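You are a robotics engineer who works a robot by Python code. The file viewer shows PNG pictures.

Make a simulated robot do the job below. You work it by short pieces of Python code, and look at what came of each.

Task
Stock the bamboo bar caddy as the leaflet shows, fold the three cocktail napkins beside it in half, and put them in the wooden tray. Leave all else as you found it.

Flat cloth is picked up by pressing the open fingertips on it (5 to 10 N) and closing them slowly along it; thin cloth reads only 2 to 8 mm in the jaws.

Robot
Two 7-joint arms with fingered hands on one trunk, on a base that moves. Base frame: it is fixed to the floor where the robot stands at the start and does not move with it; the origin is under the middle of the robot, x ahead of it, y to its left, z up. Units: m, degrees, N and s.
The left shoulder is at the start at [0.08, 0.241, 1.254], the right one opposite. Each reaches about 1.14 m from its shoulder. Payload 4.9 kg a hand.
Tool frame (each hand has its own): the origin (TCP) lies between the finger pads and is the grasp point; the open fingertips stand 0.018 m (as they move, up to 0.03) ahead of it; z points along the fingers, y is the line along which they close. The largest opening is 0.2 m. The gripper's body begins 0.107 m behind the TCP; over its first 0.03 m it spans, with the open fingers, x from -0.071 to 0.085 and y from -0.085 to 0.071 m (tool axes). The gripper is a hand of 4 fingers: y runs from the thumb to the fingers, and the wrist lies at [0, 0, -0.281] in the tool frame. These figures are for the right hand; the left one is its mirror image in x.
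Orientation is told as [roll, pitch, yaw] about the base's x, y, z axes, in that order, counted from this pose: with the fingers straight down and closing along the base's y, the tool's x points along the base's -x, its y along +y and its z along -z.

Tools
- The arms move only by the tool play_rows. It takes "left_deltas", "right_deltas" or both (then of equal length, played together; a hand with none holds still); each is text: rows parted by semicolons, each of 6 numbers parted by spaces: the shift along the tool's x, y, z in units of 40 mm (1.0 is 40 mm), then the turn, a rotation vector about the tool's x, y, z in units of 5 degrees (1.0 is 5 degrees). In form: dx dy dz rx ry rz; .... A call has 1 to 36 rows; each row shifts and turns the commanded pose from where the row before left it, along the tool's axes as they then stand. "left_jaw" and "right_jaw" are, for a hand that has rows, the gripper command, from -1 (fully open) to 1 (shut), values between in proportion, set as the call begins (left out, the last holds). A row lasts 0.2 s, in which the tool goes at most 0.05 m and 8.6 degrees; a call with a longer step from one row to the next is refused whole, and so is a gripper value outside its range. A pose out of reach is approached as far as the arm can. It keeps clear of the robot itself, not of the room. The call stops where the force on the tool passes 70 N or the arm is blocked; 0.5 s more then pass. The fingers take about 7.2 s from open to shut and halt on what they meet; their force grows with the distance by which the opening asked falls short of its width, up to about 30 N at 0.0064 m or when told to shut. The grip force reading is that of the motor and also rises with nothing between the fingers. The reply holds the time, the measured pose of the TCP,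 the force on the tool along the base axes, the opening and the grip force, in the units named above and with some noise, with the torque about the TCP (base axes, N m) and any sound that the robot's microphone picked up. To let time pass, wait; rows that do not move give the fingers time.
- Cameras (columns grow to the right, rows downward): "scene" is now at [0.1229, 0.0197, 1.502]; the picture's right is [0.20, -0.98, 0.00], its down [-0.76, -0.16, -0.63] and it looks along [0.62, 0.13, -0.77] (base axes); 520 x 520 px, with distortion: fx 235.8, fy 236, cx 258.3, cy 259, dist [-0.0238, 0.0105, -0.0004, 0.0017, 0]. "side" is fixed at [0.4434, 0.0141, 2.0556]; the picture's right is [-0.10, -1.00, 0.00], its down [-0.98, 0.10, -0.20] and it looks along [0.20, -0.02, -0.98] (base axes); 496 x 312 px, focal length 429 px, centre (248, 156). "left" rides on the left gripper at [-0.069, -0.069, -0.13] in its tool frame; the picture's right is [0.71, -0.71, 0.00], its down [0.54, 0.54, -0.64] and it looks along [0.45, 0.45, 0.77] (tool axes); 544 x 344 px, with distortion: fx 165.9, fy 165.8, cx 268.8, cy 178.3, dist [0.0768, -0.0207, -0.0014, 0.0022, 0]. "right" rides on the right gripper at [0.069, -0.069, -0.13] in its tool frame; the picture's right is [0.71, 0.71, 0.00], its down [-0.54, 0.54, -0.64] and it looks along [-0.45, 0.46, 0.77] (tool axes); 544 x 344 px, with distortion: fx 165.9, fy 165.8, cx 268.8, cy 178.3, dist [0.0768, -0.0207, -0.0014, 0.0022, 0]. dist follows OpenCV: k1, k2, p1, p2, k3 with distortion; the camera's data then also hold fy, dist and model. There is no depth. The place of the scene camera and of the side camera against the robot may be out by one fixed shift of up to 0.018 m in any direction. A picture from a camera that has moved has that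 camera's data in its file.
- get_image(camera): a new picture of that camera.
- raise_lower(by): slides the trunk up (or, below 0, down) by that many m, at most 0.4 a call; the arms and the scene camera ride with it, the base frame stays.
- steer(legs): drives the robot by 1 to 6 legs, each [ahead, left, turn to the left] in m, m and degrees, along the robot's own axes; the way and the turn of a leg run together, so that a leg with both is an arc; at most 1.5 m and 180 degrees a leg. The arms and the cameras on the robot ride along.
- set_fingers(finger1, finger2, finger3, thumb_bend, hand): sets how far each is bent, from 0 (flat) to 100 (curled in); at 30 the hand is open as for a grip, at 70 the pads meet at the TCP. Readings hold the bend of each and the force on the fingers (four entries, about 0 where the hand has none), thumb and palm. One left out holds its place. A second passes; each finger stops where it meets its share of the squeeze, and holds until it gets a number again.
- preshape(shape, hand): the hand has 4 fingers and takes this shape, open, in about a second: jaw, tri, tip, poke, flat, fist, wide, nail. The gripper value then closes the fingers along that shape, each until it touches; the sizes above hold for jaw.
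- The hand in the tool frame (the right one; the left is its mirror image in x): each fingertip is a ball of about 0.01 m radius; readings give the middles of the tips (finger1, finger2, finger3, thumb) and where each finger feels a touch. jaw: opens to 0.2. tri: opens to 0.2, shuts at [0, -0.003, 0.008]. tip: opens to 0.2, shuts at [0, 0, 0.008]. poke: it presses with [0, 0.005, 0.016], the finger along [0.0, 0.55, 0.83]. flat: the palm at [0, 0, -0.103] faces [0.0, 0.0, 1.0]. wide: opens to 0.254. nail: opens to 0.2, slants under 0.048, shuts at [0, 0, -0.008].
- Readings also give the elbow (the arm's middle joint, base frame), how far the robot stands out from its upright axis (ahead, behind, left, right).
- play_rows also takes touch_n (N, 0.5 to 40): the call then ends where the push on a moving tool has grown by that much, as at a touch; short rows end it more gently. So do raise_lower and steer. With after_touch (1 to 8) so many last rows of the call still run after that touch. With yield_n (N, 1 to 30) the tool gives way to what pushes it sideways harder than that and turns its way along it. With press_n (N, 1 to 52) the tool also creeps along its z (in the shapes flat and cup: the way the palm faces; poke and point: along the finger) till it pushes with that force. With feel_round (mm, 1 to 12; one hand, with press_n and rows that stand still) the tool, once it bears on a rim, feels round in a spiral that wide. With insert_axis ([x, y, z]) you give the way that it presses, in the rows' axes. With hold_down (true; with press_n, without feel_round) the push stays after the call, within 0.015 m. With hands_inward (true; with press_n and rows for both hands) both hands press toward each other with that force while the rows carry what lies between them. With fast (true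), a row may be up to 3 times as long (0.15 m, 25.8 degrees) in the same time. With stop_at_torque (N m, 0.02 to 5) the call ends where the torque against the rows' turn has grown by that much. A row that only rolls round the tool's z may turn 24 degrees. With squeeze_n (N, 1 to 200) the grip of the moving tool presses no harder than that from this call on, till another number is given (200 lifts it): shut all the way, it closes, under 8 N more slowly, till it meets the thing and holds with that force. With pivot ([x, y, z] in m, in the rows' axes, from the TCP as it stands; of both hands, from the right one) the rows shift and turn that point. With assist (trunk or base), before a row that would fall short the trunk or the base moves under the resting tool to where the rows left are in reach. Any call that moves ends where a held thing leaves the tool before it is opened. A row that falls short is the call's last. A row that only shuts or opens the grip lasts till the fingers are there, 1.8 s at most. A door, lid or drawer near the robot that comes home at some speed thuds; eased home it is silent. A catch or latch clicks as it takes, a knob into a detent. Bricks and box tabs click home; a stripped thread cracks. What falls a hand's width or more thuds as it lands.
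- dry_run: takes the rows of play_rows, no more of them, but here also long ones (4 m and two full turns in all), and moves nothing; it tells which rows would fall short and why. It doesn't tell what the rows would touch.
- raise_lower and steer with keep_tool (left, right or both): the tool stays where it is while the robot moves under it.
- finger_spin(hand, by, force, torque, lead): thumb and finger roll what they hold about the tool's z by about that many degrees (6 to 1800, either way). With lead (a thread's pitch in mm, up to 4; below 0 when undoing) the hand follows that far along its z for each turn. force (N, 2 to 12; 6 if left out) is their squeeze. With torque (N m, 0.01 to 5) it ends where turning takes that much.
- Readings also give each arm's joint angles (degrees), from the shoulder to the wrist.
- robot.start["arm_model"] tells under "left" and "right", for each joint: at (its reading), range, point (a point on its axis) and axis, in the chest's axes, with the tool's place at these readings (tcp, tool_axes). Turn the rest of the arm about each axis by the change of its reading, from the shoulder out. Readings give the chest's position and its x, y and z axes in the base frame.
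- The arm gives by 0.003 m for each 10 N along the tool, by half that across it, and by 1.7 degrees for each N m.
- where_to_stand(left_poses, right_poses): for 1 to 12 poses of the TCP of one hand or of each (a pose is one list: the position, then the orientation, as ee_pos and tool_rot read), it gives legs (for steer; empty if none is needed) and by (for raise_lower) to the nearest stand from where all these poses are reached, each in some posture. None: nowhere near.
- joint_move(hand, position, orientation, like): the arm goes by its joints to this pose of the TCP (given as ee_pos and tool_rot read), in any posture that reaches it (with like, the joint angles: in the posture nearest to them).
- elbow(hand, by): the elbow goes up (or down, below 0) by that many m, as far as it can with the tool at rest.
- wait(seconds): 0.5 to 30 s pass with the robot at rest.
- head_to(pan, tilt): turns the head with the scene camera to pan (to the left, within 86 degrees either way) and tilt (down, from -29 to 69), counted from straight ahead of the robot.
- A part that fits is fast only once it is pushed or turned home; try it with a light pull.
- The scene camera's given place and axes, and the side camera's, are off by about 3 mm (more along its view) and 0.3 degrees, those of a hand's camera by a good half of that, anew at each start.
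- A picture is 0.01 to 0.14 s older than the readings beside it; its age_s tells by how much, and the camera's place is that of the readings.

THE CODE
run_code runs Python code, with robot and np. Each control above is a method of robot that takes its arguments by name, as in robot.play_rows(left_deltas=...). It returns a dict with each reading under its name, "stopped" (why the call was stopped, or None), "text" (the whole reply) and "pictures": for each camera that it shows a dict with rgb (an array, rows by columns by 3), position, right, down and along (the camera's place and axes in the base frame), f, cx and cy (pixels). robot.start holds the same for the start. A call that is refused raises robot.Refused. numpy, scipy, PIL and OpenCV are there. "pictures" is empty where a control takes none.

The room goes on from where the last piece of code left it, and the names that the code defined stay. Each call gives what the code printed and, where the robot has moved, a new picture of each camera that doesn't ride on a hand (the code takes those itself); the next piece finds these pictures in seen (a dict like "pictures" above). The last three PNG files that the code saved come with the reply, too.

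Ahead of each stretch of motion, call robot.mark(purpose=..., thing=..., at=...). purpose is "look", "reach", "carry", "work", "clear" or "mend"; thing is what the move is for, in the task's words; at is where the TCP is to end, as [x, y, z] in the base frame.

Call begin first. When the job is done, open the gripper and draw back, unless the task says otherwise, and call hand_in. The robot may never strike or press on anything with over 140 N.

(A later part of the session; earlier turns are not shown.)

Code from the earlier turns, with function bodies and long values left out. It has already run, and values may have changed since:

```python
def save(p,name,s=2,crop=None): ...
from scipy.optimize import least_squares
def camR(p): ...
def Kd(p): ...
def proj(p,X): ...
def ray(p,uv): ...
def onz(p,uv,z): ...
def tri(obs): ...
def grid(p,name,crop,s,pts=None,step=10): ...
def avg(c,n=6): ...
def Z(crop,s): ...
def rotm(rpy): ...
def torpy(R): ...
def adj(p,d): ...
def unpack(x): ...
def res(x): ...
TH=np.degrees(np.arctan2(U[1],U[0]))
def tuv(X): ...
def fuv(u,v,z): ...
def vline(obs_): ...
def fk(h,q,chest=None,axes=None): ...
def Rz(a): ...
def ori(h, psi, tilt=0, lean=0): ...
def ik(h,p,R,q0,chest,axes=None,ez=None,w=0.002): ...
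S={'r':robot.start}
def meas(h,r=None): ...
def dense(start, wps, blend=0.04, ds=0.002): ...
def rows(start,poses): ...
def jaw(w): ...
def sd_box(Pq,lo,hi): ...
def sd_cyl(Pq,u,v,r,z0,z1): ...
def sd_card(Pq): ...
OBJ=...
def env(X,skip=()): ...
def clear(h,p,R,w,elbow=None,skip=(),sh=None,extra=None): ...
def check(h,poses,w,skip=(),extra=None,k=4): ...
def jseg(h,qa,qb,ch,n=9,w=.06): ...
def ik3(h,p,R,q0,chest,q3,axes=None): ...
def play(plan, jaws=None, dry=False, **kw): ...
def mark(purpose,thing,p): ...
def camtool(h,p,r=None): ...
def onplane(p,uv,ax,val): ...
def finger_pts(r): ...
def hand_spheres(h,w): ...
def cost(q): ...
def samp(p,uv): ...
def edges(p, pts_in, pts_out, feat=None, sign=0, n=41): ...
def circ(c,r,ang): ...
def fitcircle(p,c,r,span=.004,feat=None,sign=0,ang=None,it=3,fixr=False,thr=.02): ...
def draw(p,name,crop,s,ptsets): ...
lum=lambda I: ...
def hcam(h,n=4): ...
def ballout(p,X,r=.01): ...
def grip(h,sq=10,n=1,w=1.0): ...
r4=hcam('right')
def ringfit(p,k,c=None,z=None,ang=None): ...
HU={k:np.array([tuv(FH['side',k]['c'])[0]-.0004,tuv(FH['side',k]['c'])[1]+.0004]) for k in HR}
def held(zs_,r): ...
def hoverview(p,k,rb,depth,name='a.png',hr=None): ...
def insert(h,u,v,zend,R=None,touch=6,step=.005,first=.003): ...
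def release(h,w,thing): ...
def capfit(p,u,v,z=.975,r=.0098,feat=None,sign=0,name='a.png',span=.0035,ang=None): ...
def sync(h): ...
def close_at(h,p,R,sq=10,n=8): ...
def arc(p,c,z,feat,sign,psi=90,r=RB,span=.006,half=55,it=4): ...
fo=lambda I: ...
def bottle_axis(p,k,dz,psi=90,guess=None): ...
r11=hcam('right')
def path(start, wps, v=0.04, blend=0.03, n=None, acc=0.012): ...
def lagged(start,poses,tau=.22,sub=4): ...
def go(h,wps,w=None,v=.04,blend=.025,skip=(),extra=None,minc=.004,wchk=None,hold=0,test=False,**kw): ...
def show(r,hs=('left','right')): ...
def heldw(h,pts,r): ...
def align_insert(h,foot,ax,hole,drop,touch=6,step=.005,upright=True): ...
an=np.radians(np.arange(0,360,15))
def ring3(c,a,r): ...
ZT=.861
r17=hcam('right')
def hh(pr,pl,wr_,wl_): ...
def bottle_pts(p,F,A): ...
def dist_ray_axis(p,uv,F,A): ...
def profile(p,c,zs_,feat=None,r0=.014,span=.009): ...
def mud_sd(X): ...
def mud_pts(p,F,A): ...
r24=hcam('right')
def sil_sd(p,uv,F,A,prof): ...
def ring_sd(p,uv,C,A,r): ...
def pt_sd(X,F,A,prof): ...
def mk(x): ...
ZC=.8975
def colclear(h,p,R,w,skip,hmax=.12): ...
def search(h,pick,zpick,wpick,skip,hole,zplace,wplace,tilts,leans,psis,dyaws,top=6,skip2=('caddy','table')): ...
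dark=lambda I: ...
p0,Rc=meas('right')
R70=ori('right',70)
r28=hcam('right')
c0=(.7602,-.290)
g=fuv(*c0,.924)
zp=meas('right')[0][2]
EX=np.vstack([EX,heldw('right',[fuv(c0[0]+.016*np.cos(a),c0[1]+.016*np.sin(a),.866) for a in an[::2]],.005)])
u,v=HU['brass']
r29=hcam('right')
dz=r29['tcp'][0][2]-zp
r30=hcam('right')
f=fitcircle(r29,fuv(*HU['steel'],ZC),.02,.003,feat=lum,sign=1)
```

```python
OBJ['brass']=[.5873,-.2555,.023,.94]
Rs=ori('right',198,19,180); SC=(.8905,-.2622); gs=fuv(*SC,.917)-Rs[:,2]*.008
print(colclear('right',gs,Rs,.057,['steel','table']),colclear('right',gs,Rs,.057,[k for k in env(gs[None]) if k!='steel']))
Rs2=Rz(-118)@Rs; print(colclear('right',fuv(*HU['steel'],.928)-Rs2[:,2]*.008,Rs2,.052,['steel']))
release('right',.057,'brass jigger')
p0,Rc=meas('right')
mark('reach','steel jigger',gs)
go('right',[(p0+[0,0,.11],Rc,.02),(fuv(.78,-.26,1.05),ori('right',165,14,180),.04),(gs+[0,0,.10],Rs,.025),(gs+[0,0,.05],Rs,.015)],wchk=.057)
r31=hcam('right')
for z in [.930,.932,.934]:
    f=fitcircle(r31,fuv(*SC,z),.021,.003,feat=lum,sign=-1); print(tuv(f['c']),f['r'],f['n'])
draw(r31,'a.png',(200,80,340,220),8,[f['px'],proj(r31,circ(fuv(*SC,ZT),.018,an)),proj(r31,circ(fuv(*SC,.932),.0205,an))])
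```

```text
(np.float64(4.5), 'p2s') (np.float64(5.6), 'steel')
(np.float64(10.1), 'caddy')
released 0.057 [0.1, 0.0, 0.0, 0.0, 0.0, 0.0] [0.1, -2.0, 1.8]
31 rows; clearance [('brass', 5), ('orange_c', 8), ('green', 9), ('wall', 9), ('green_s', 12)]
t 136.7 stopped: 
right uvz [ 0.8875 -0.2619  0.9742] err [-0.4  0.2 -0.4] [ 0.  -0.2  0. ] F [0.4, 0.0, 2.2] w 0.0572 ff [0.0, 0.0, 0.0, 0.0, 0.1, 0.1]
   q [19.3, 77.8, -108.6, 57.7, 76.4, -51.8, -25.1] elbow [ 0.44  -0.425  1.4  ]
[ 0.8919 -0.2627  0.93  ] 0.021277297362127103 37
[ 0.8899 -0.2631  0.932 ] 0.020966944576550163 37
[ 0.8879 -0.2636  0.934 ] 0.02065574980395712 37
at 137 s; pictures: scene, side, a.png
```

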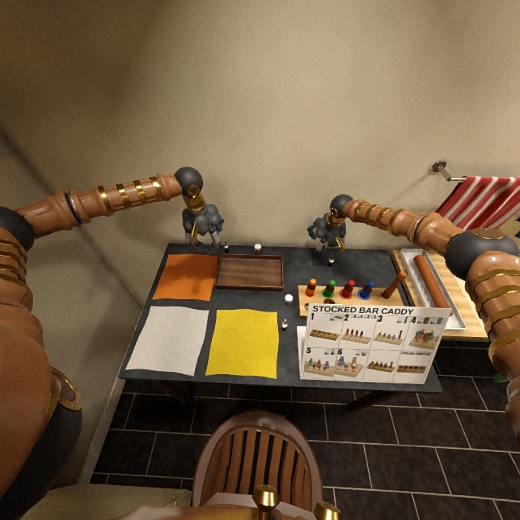

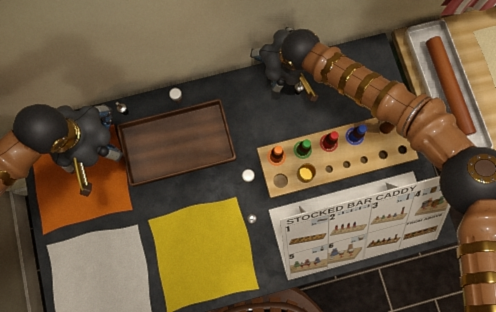

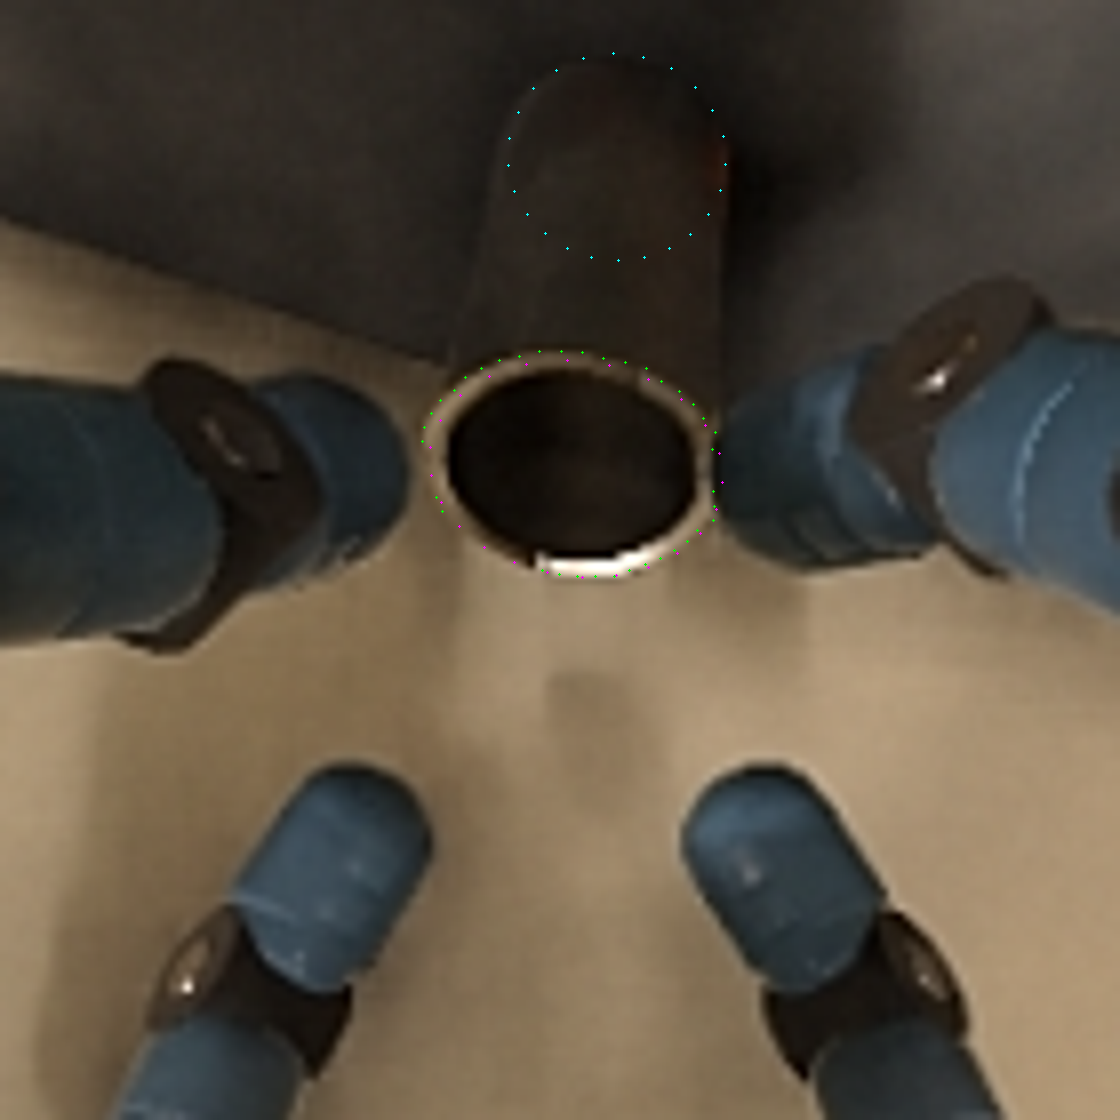

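```python
SC=(.8907,-.2626); OBJ['steel']=[*SC,.021,.931]; Rs=ori('right',200,19,180); gs=fuv(*SC,.9175)-Rs[:,2]*.008
go('right',[(gs,Rs,.008)],wchk=.057,touch_n=6)
r32=hcam('right'); save(r32,'b.png',2.5)
assert not S['r']['stopped']
close_at('right',gs,Rs,sq=10,n=6); zp=meas('right')[0][2]; print(S['r']['right_fingertips'])
r33=hcam('right')
draw(r33,'a.png',(200,80,340,220),8,[proj(r33,circ(fuv(*SC,ZT),.0185,an)),proj(r33,circ(fuv(*SC,.931),.021,an))])
```

```text
7 rows; clearance [('steel', 6), ('p2s', 7), ('wall', 8), ('p2', 19), ('table', 35)]
t 139.0 stopped: 
right uvz [ 0.8884 -0.2629  0.9249] err [ 0.3 -0.2 -0.2] [ 0.3  0.3 -0. ] F [1.8, -1.1, 3.7] w 0.0572 ff [0.0, 0.0, 0.0, 0.0, 0.1, 0.0]
   q [16.3, 73.7, -109.0, 50.1, 77.5, -48.8, -31.2] elbow [ 0.44  -0.398  1.369]
t 140.3 stopped: 
right uvz [ 0.8882 -0.2626  0.925 ] err [ 0.1  0.1 -0.1] [ 0.1 -0.  -0. ] F [1.0, 0.5, 3.5] w 0.0374 ff [8.2, 8.3, 8.7, 0.0, 9.1, 0.0]
   q [16.5, 73.7, -109.2, 50.7, 76.9, -48.5, -30.5] elbow [ 0.44 -0.4   1.37]
[[0.029, -0.0005, 0.0076], [0.0004, 0.0269, 0.0077], [-0.028, -0.0004, 0.0084], [-0.0002, -0.0283, 0.0078]]
at 140 s; pictures: scene, side, b.png, a.png
```

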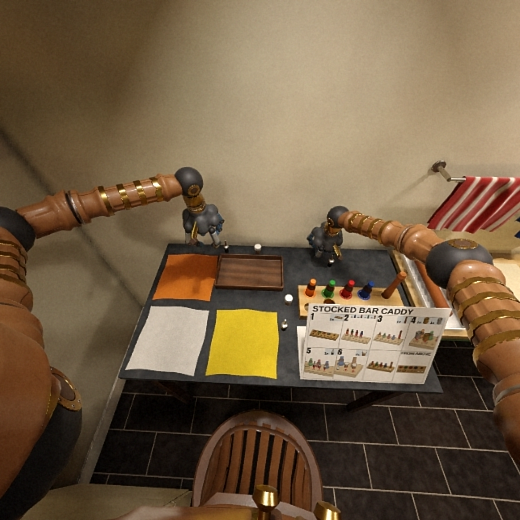

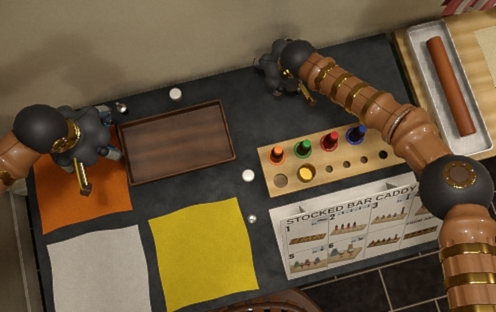

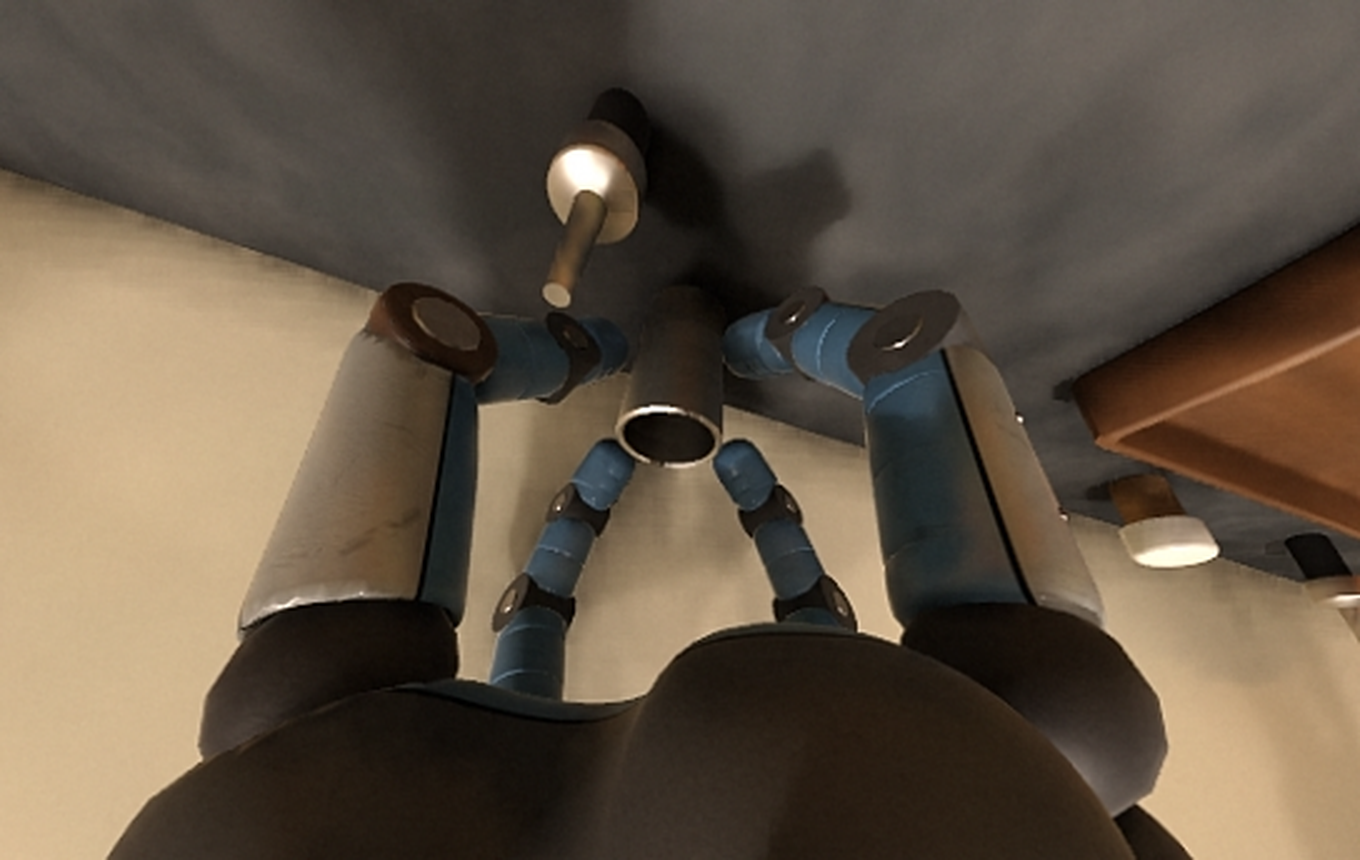

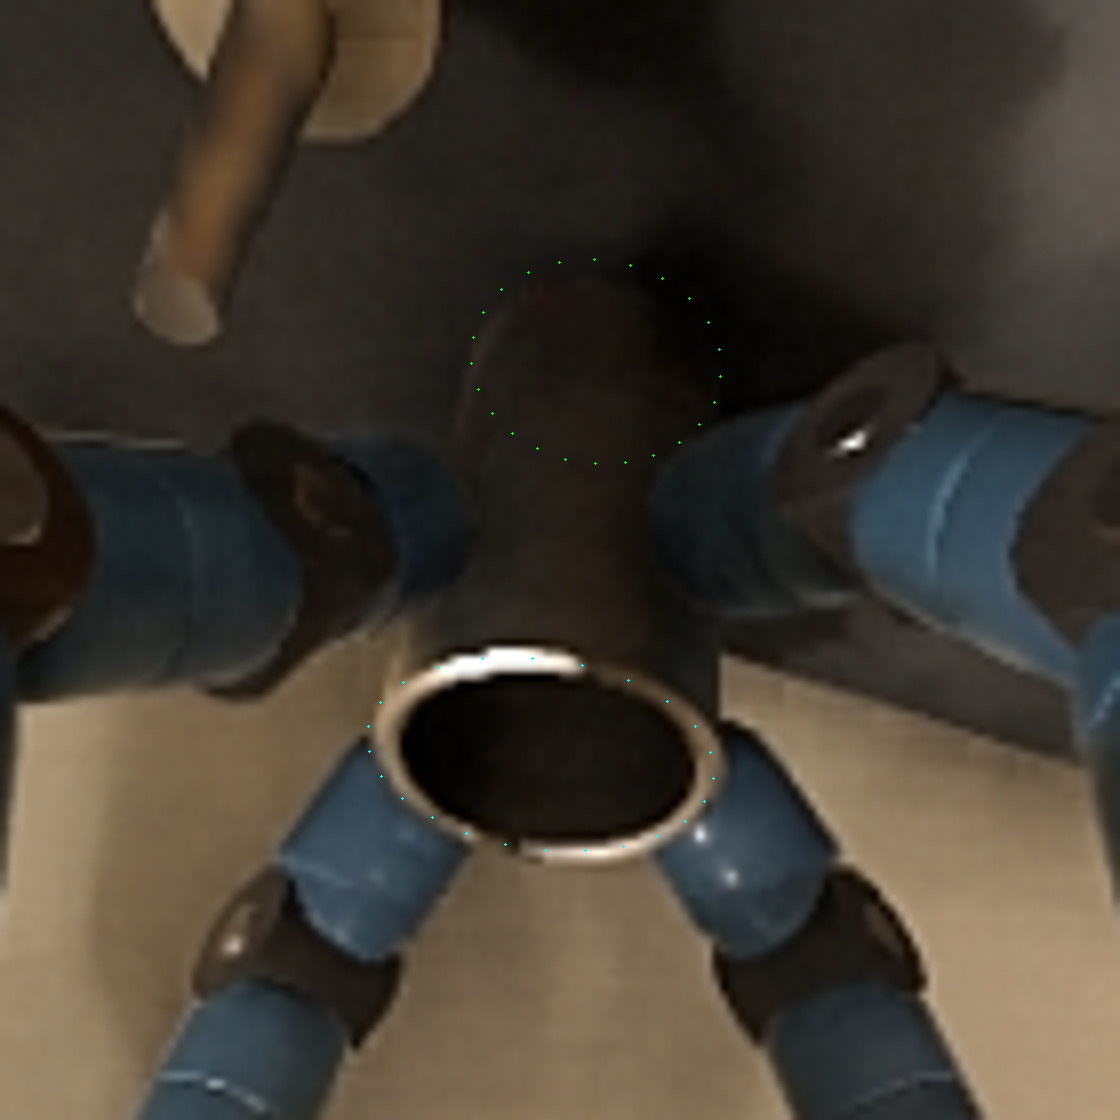

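```python
EX=heldw('right',[fuv(*SC,z) for z in [.882,.905]],.021); EX=np.vstack([EX,heldw('right',[fuv(SC[0]+.015*np.cos(a),SC[1]+.015*np.sin(a),.866) for a in an[::2]],.005)])
HU['steel']=np.array([.5875,-.1858]); u,v=HU['steel']; del OBJ['steel']
Rs2=Rz(-120)@Rs; off=Rz(-120)@(gs-fuv(*SC,0))
mark('carry','steel jigger',fuv(u,v,.011)+off)
go('right',[(gs+fuv(0,0.001,.05),Rs,.015),(gs+fuv(-.02,.01,.12),Rs,.025),(fuv(.68,-.18,.16)+off,Rz(-100)@Rs,.04),(fuv(u,v,.15)+off,Rs2,.03),(fuv(u,v,.095)+off,Rs2,.02),(fuv(u,v,.047)+off,Rs2,.013)],skip=['table'],extra=EX)
r34=hcam('right'); dz=r34['tcp'][0][2]-zp
draw(r34,'a.png',(200,80,340,220),8,[proj(r34,circ(fuv(u,v,ZC),.0202,an)),proj(r34,circ(fuv(u,v,ZT+dz),.0185,an)),proj(r34,circ(fuv(u,v,.931+dz),.021,an))])
```

```text
32 rows; clearance [('p2s', 7), ('wall', 10), ('caddy', 11), ('orange', 21), ('orange_c', 21)]
t 147.8 stopped: 
right uvz [ 0.5872 -0.184   0.9719] err [-1.5 -0.7 -0.2] [ 0.1  0.2 -0.2] F [-0.4, -0.1, 1.3] w 0.036 ff [8.4, 8.1, 9.7, 0.0, 10.6, 0.1]
   q [22.2, 75.4, -109.5, 91.4, 75.5, -90.2, 119.7] elbow [ 0.426 -0.442  1.382]
at 148 s; pictures: scene, side, a.png
```

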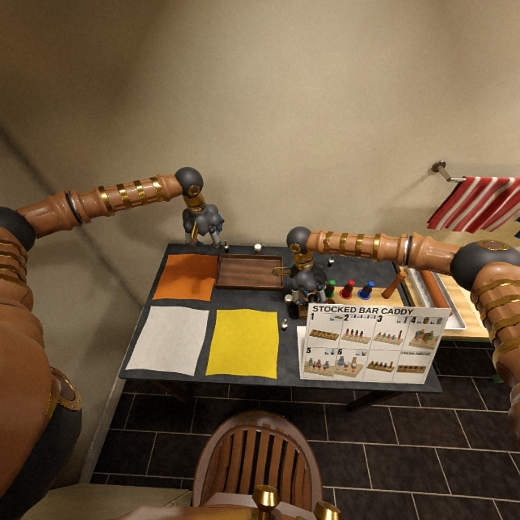

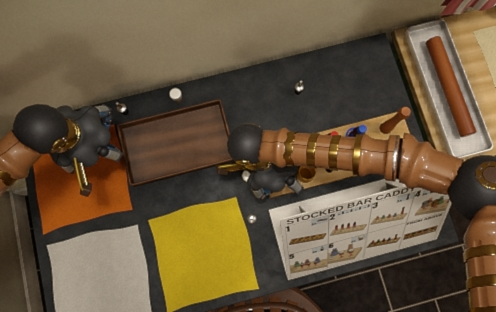

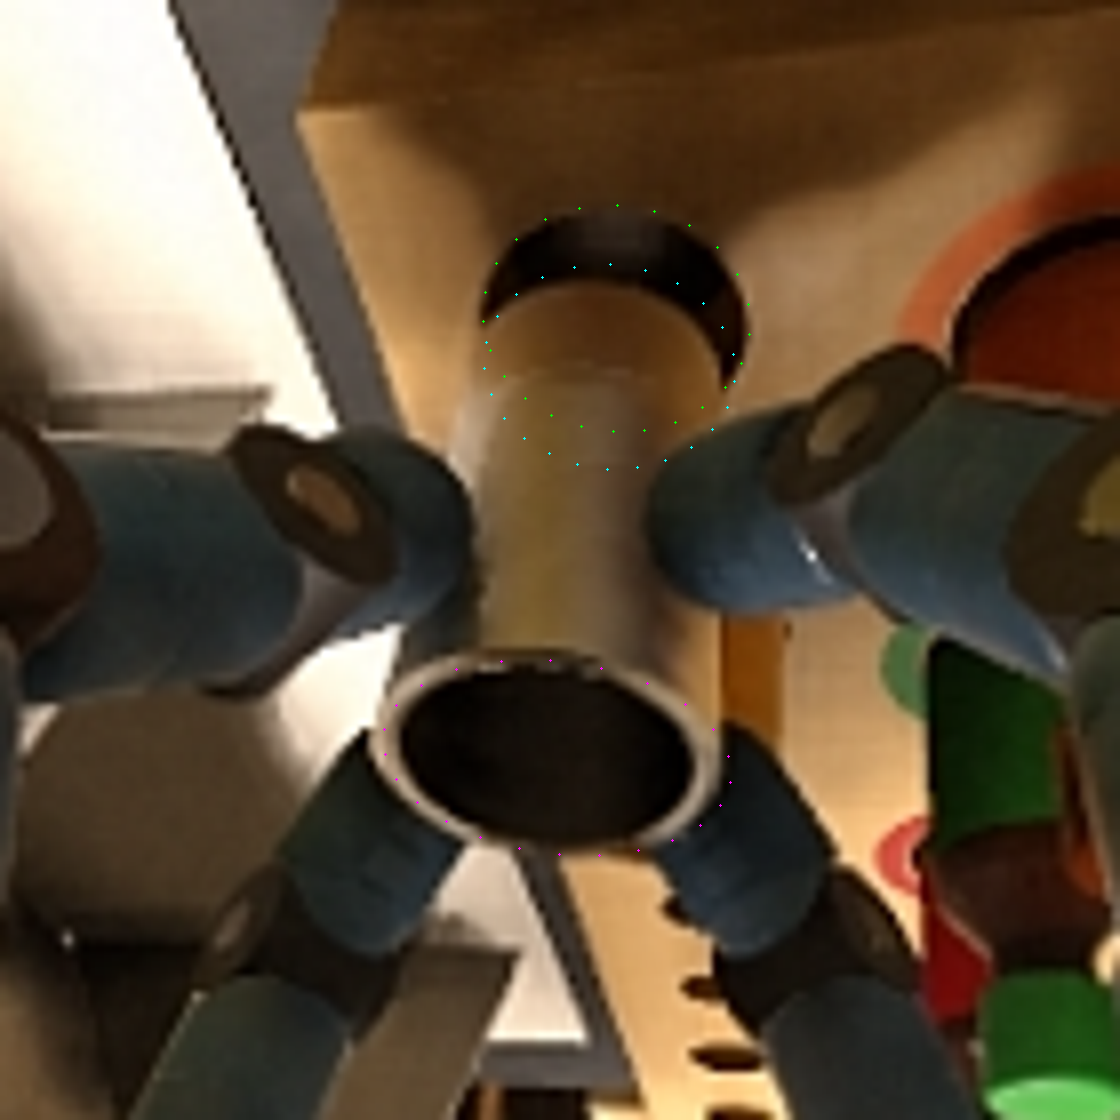

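```python
z8=Z((200,80),8)
ff=fitcircle(r34,fuv(u-.001,v-.003,ZT+dz),.0183,.003,feat=lum,sign=-1,ang=np.arange(30,150,5)+TH-10,fixr=True); print('foot arc',tuv(ff['c']),ff['n'])
for z in [.896,.8975,.899]:
    fh=fitcircle(r34,fuv(u,v,z),.0202,.002,feat=lum,sign=1,ang=np.arange(5,165,5)+TH-10); print('hole',tuv(fh['c']),fh['r'],fh['n'])
rim=np.array([z8(*q) for q in [(371,735),(395,688),(460,660),(545,652),(620,663),(690,705),(720,760),(700,812),(640,843),(560,851),(480,838),(410,800)]])
pp,RR=r34['tcp']; TW=pp+r34['tips']@RR.T; CP=([0,.07],[.0183,.0208])
def mk(x):
    A=fuv(x[3],x[4],1); return fuv(u+x[0],v+x[1],ZT+dz+x[2]),A/np.linalg.norm(A)
def f(x):
    F,A=mk(x); d=pt_sd(TW,F,A,CP)
    return np.r_[ring_sd(r34,ff['px'],F,A,.0183)/.0007,ring_sd(r34,rim,F+A*.07,A,.0208)/.0005,(d-d.mean())/.0005,x[2]/.001]
so=least_squares(f,np.zeros(5),loss='soft_l1'); foot,ax=mk(so.x); print(tuv(foot),np.degrees(so.x[3:]),so.x[2],f(so.x)[-17:].round(1))
for nm,p in [('r31',r31),('r32',r32)]:
    pb=dict(p); pb['rgb']=np.clip(p['rgb'].astype(float)*3,0,255).astype(np.uint8)
    draw(pb,nm+'.png',(230,75,320,150) if nm=='r31' else (230,100,320,175),10,[proj(p,circ(fuv(*SC,ZT),.0183,an))])
```

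```text
foot arc [ 0.5853 -0.1876  0.9079] 24
hole [ 0.5866 -0.1879  0.896 ] 0.020405475337576168 28
hole [ 0.5869 -0.1868  0.8975] 0.020222578420314684 28
hole [ 0.5872 -0.1856  0.899 ] 0.020038666189309336 28
[ 0.585  -0.1883  0.9075] [1.1337 2.7011] -0.00041422926513992624 [ 0.9  0.1 -1.8 -1.7 -0.1 -0.   0.2  0.2 -1.  -1.9 -1.  -0.5  0.6 -0.9 -0.3  0.6 -0.4]
at 148 s; pictures: r31.png, r32.png
```

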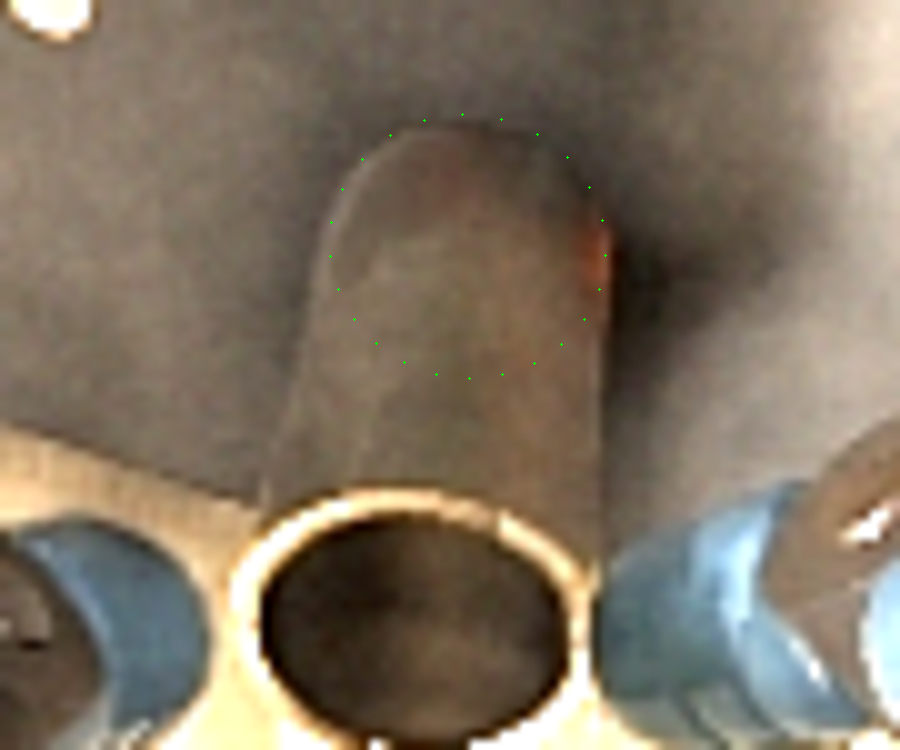

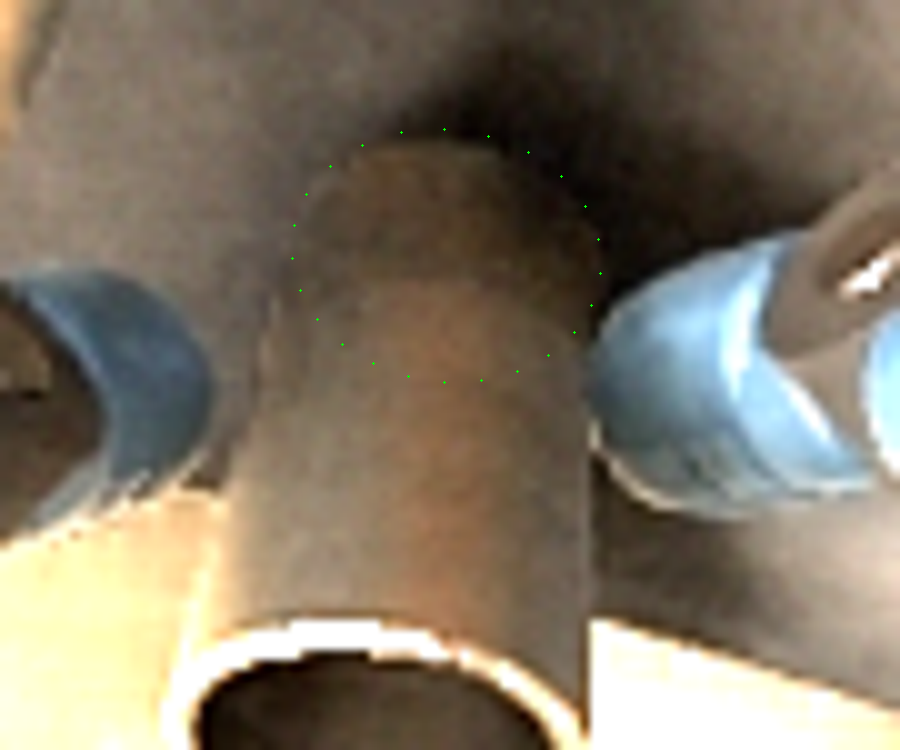

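```python
ax=fuv(np.radians(1.1),np.radians(2.1),1); ax/=np.linalg.norm(ax)
r=align_insert('right',fuv(.5851,-.1881,.9075),ax,(.587,-.1867),.043)
r35=hcam('right'); draw(r35,'a.png',(200,80,340,220),8,[proj(r35,circ(fuv(.587,-.1867,ZC),.0202,an))])
grid(r32,'b.png',(200,25,290,130),10)
```

```text
t 150.6 stopped: stopped in row 11 (right hand): the force on the tool changed by as much as was asked; the
right uvz [ 0.5888 -0.1845  0.9365] err [0. 0. 0.] [0. 0. 0.] F [0.1, -1.2, 0.7] w 0.0366 ff [9.4, 8.4, 8.5, 0.0, 11.9, 0.0]
   q [23.1, 72.8, -110.7, 89.8, 72.8, -86.4, 118.4] elbow [ 0.418 -0.444  1.362]
went down 0.035536460244801726 foot z 0.8719635397551982
at 151 s; pictures: scene, side, a.png, b.png
```

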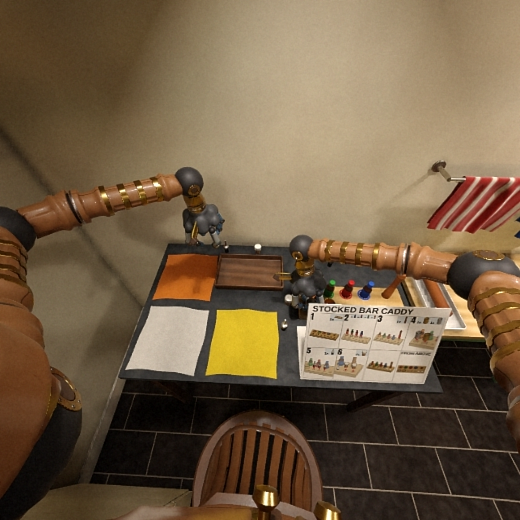

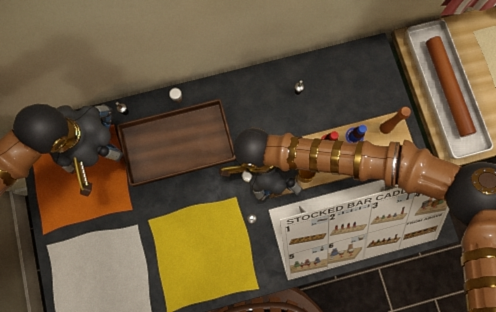

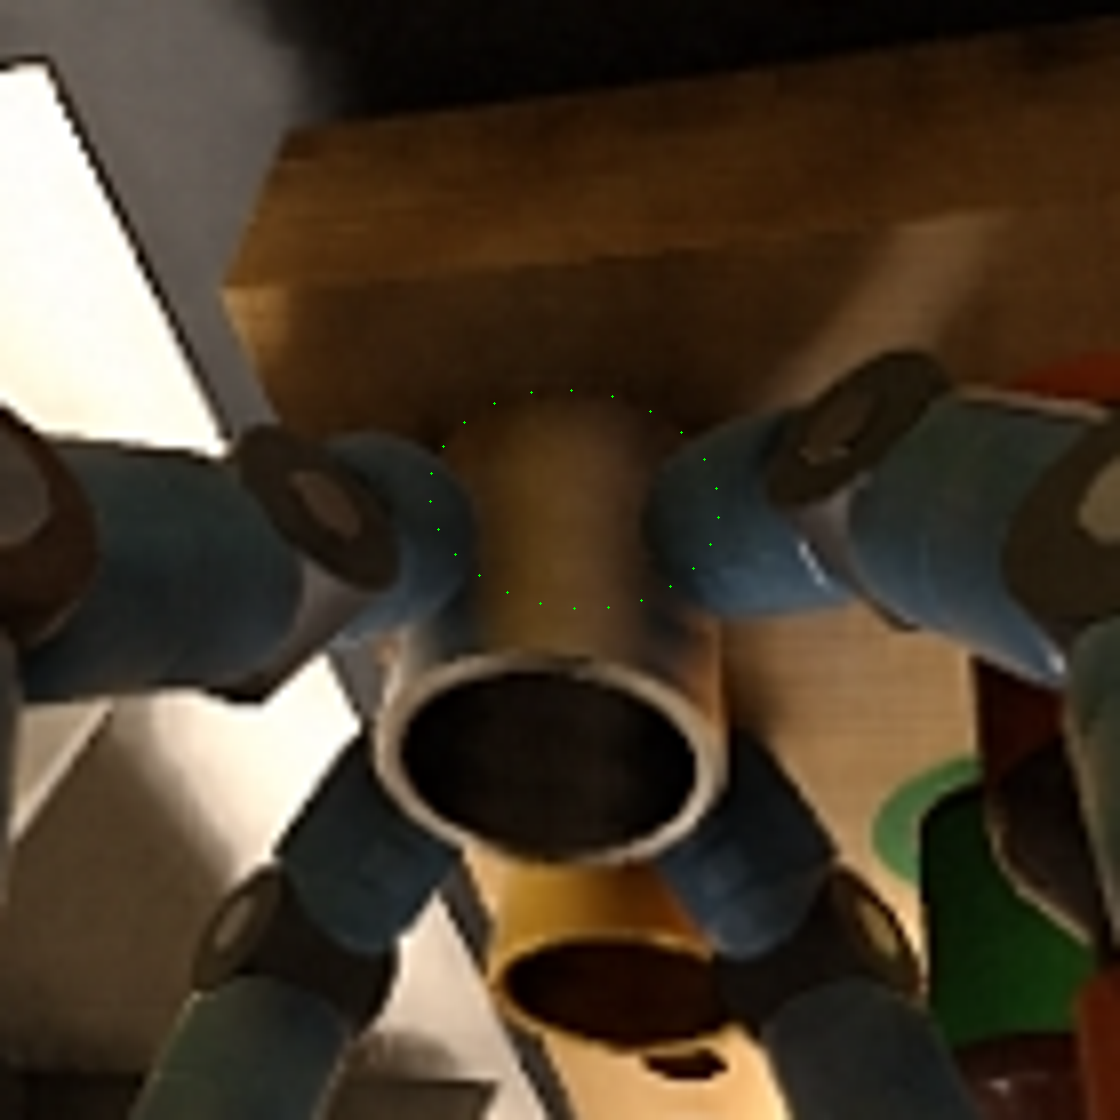

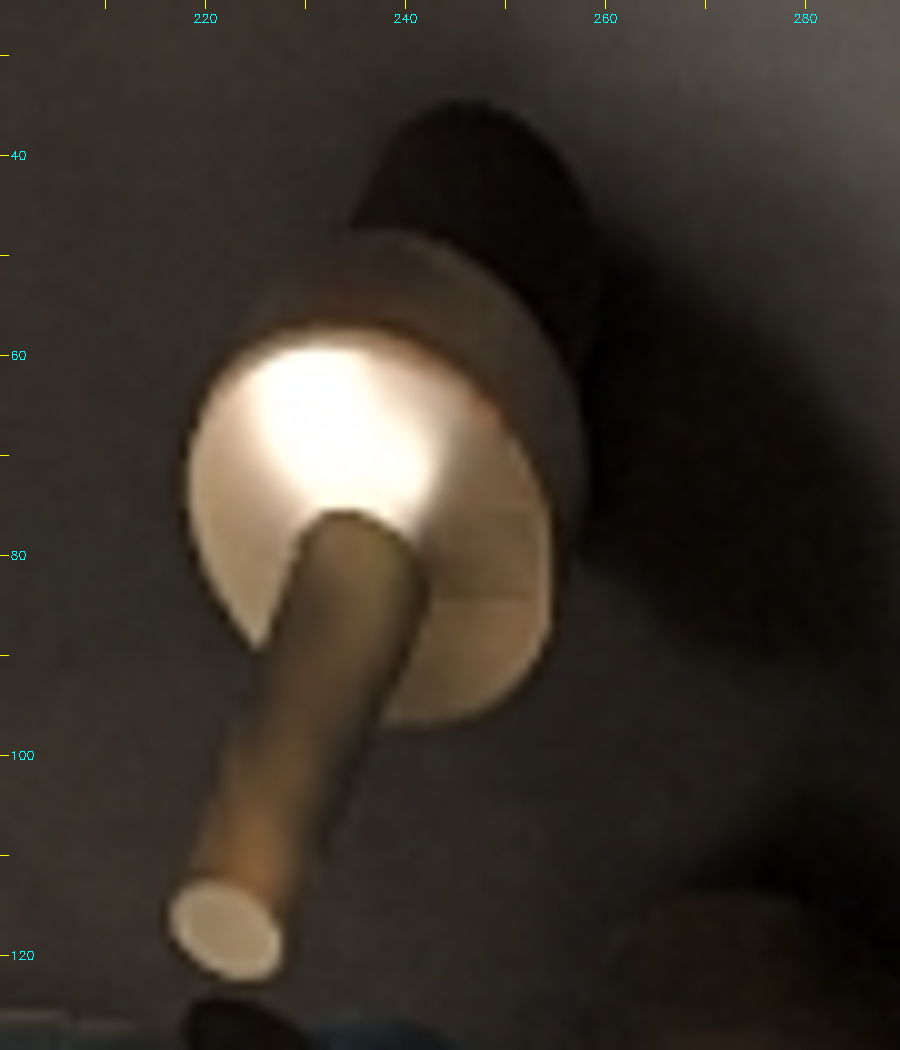

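```python
za=Z((200,25),10); zb=Z((260,0),5); Zv=np.array([0,0,1.])
ct32=[za(*q) for q in [(188,480),(200,410),(250,350),(340,326),(420,345),(500,415),(545,500),(552,590),(530,675),(470,715),(400,725),(250,635),(205,560)]]
cb32=[za(*q) for q in [(330,240),(390,228),(460,250),(520,300),(570,380),(587,480)]]
pb32=[za(*q) for q in [(390,150),(430,108),(470,100),(520,120),(570,175),(595,250)]]
ct4=[zb(*q) for q in [(500,300),(510,250),(550,205),(605,181),(640,195),(651,230),(600,330),(545,355),(510,340)]]
pb4=[zb(*q) for q in [(437,275),(445,235),(475,208),(505,200),(450,305)]]
def f(x):
    u_,v_,zt_,rc,zb_,rp,z0=x
    return np.r_[ring_sd(r32,ct32,fuv(u_,v_,zt_),Zv,rc),ring_sd(r4,ct4,fuv(u_,v_,zt_),Zv,rc),ring_sd(r32,cb32,fuv(u_,v_,zb_),Zv,rc),ring_sd(r32,pb32,fuv(u_,v_,z0),Zv,rp),ring_sd(r4,pb4,fuv(u_,v_,z0),Zv,rp)]/.0004
so=least_squares(f,[.829,-.308,.903,.0135,.89,.009,.861],loss='soft_l1'); print(so.x,f(so.x).round(1))
x=so.x
def pour_pts(p,u_,v_,dz=0): return [proj(p,circ(fuv(u_,v_,z+dz),r_,an)) for z,r_ in [(x[2],x[3]),(x[4],x[3]),(x[6],x[5])]]
for nm,p in [('a',r30),('b',r17)]:
    uv=proj(p,fuv(x[0],x[1],.89)).astype(int); draw(p,nm+'.png',(uv[0]-45,uv[1]-40,uv[0]+45,uv[1]+40),9,pour_pts(p,x[0],x[1]))
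uv=proj(r11,fuv(.509,-.083,.89)).astype(int); draw(r11,'c.png',(0,uv[1]-40,110,uv[1]+40),9,pour_pts(r11,.509,-.083))
```

```text
[ 0.8378 -0.3098  0.8898  0.0137  0.8744  0.01    0.8422] [ 0.5  0.8  0.6  0.8  1.4  0.8  0.5 -0.5  1.2  0.3  0.4 -0.3  0.1 -2.5 -0.5 -2.3 -1.8 -0.7 -0.2 -0.  -0.6 -1.5 -0.5  0.   0.  -0.1  0.3  0.8  0.1  0.9  1.
  0.5  0.3  0.5 -2.8 -1.  -2.   0.4 -0.5]
at 151 s; pictures: a.png, b.png, c.png
```

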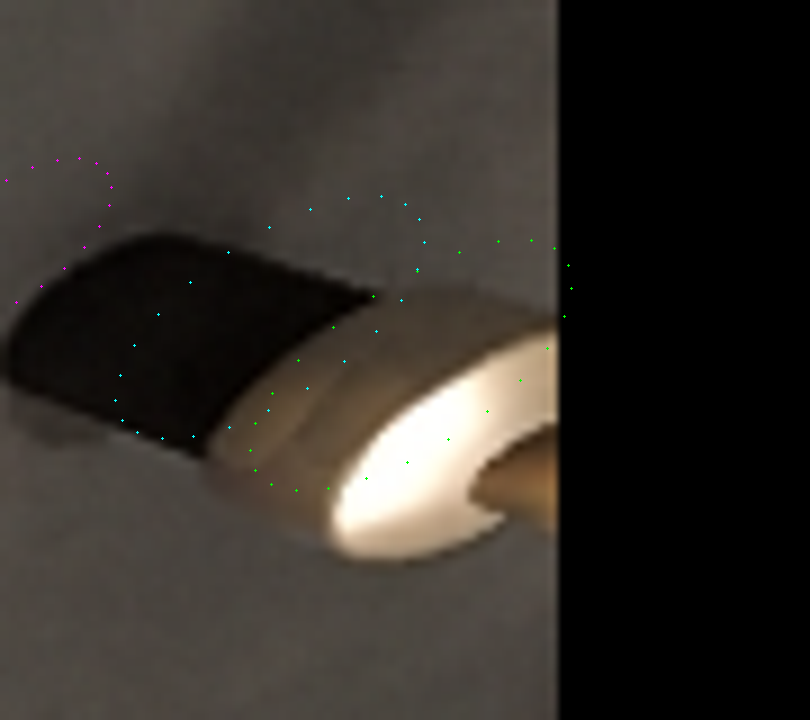

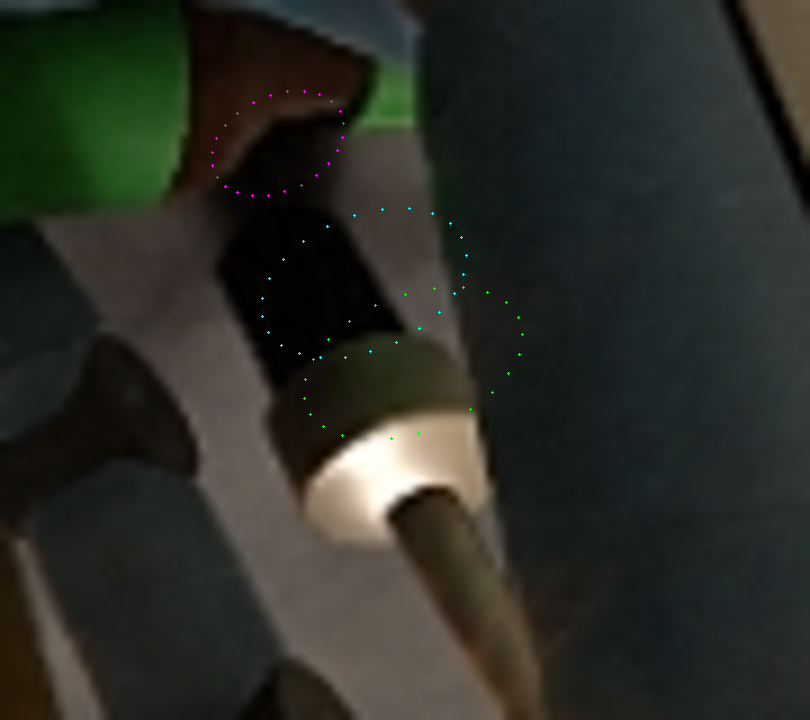

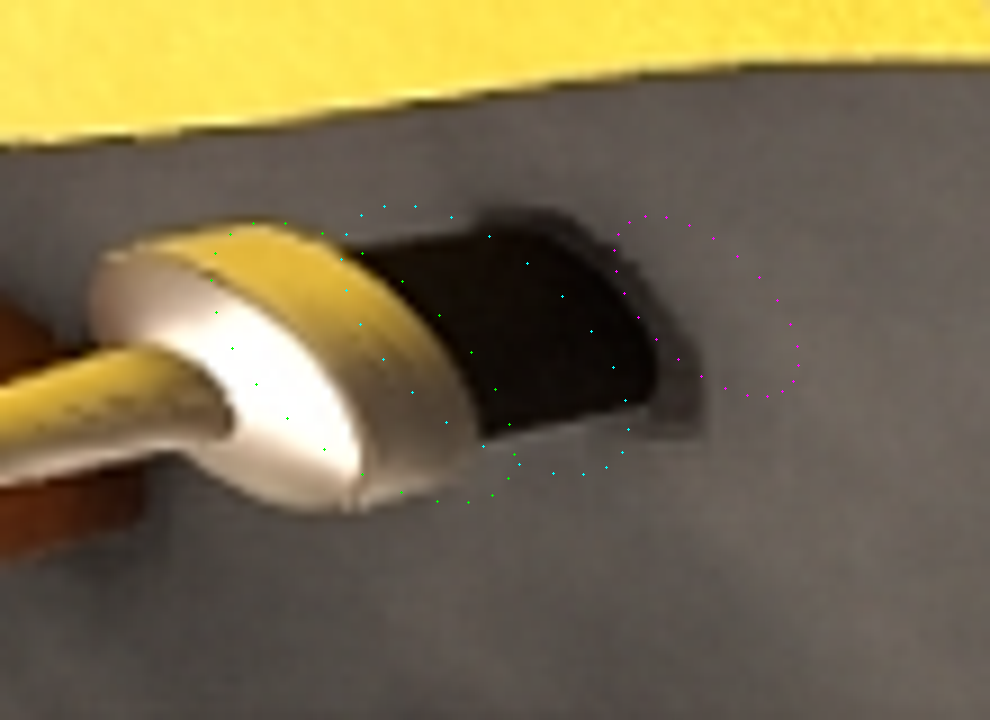

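```python
def zat(p,X,s=9,d=(45,40)):
    uv=proj(p,X).astype(int); return Z((uv[0]-d[0],uv[1]-d[1]),s)
Xo=fuv(x[0],x[1],.89); z30=zat(r30,Xo); z17=zat(r17,Xo); uv=proj(r11,fuv(.509,-.083,.89)).astype(int); z11=Z((0,uv[1]-40),9)
D2=[(r32,ct32,cb32,pb32),(r4,ct4,[],pb4),
(r17,[z17(*q) for q in [(303,500),(340,450),(400,415),(460,415),(488,490),(360,545)]],[z17(*q) for q in [(272,420),(310,370),(370,338),(420,337),(460,365)]],[z17(*q) for q in [(218,268),(245,228),(290,205),(330,208)]]),
(r30,[z30(*q) for q in [(333,520),(360,460),(430,395),(510,348),(550,332),(370,560),(440,550)]],[z30(*q) for q in [(207,460),(240,400),(300,340),(380,297),(450,287)]],[z30(*q) for q in [(5,360),(30,310),(90,258),(160,235)]])]
D1=[(r11,[z11(*q) for q in [(90,290),(115,255),(170,258),(250,300),(320,370),(360,450),(350,505),(290,505),(200,455)]],[z11(*q) for q in [(260,223),(350,260),(420,325),(470,400),(480,450)]],[z11(*q) for q in [(520,226),(570,250),(620,300),(655,370),(645,400)]])]
def f(x):
    r=[]
    for (u_,v_),D_ in [(x[:2],D2),(x[7:9],D1)]:
        for p,a,b,c in D_:
            for pts,z,r_ in [(a,x[2],x[3]),(b,x[4],x[3]),(c,x[6],x[5])]:
                if len(pts): r.append(ring_sd(p,pts,fuv(u_,v_,z),Zv,r_)/.0005)
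    return np.concatenate(r+[[(x[6]-.862)/.0005]])
so=least_squares(f,[.829,-.308,.903,.0135,.89,.009,.861,.509,-.083],loss='soft_l1'); x=so.x; print(x,np.abs(f(x)).mean()); PX=x.copy()
uv=proj(r24,fuv(x[7],x[8],.9)).astype(int); draw(r24,'a.png',(uv[0]-30,uv[1]-25,uv[0]+30,uv[1]+35),14,pour_pts(r24,x[7],x[8]))
uv=proj(r32,fuv(x[0],x[1],.9)).astype(int); draw(r32,'b.png',(uv[0]-45,uv[1]-50,uv[0]+45,uv[1]+50),9,pour_pts(r32,x[0],x[1]))
uv=proj(r11,fuv(.622,-.104,.89)).astype(int); grid(r11,'c.png',(uv[0]-45,uv[1]-35,uv[0]+45,uv[1]+35),10); print(uv)
```

```text
[ 0.83   -0.3087  0.9049  0.0123  0.8919  0.0094  0.8634  0.5094 -0.0818] 1.4071052934087258
[162  92]
at 151 s; pictures: a.png, b.png, c.png
```

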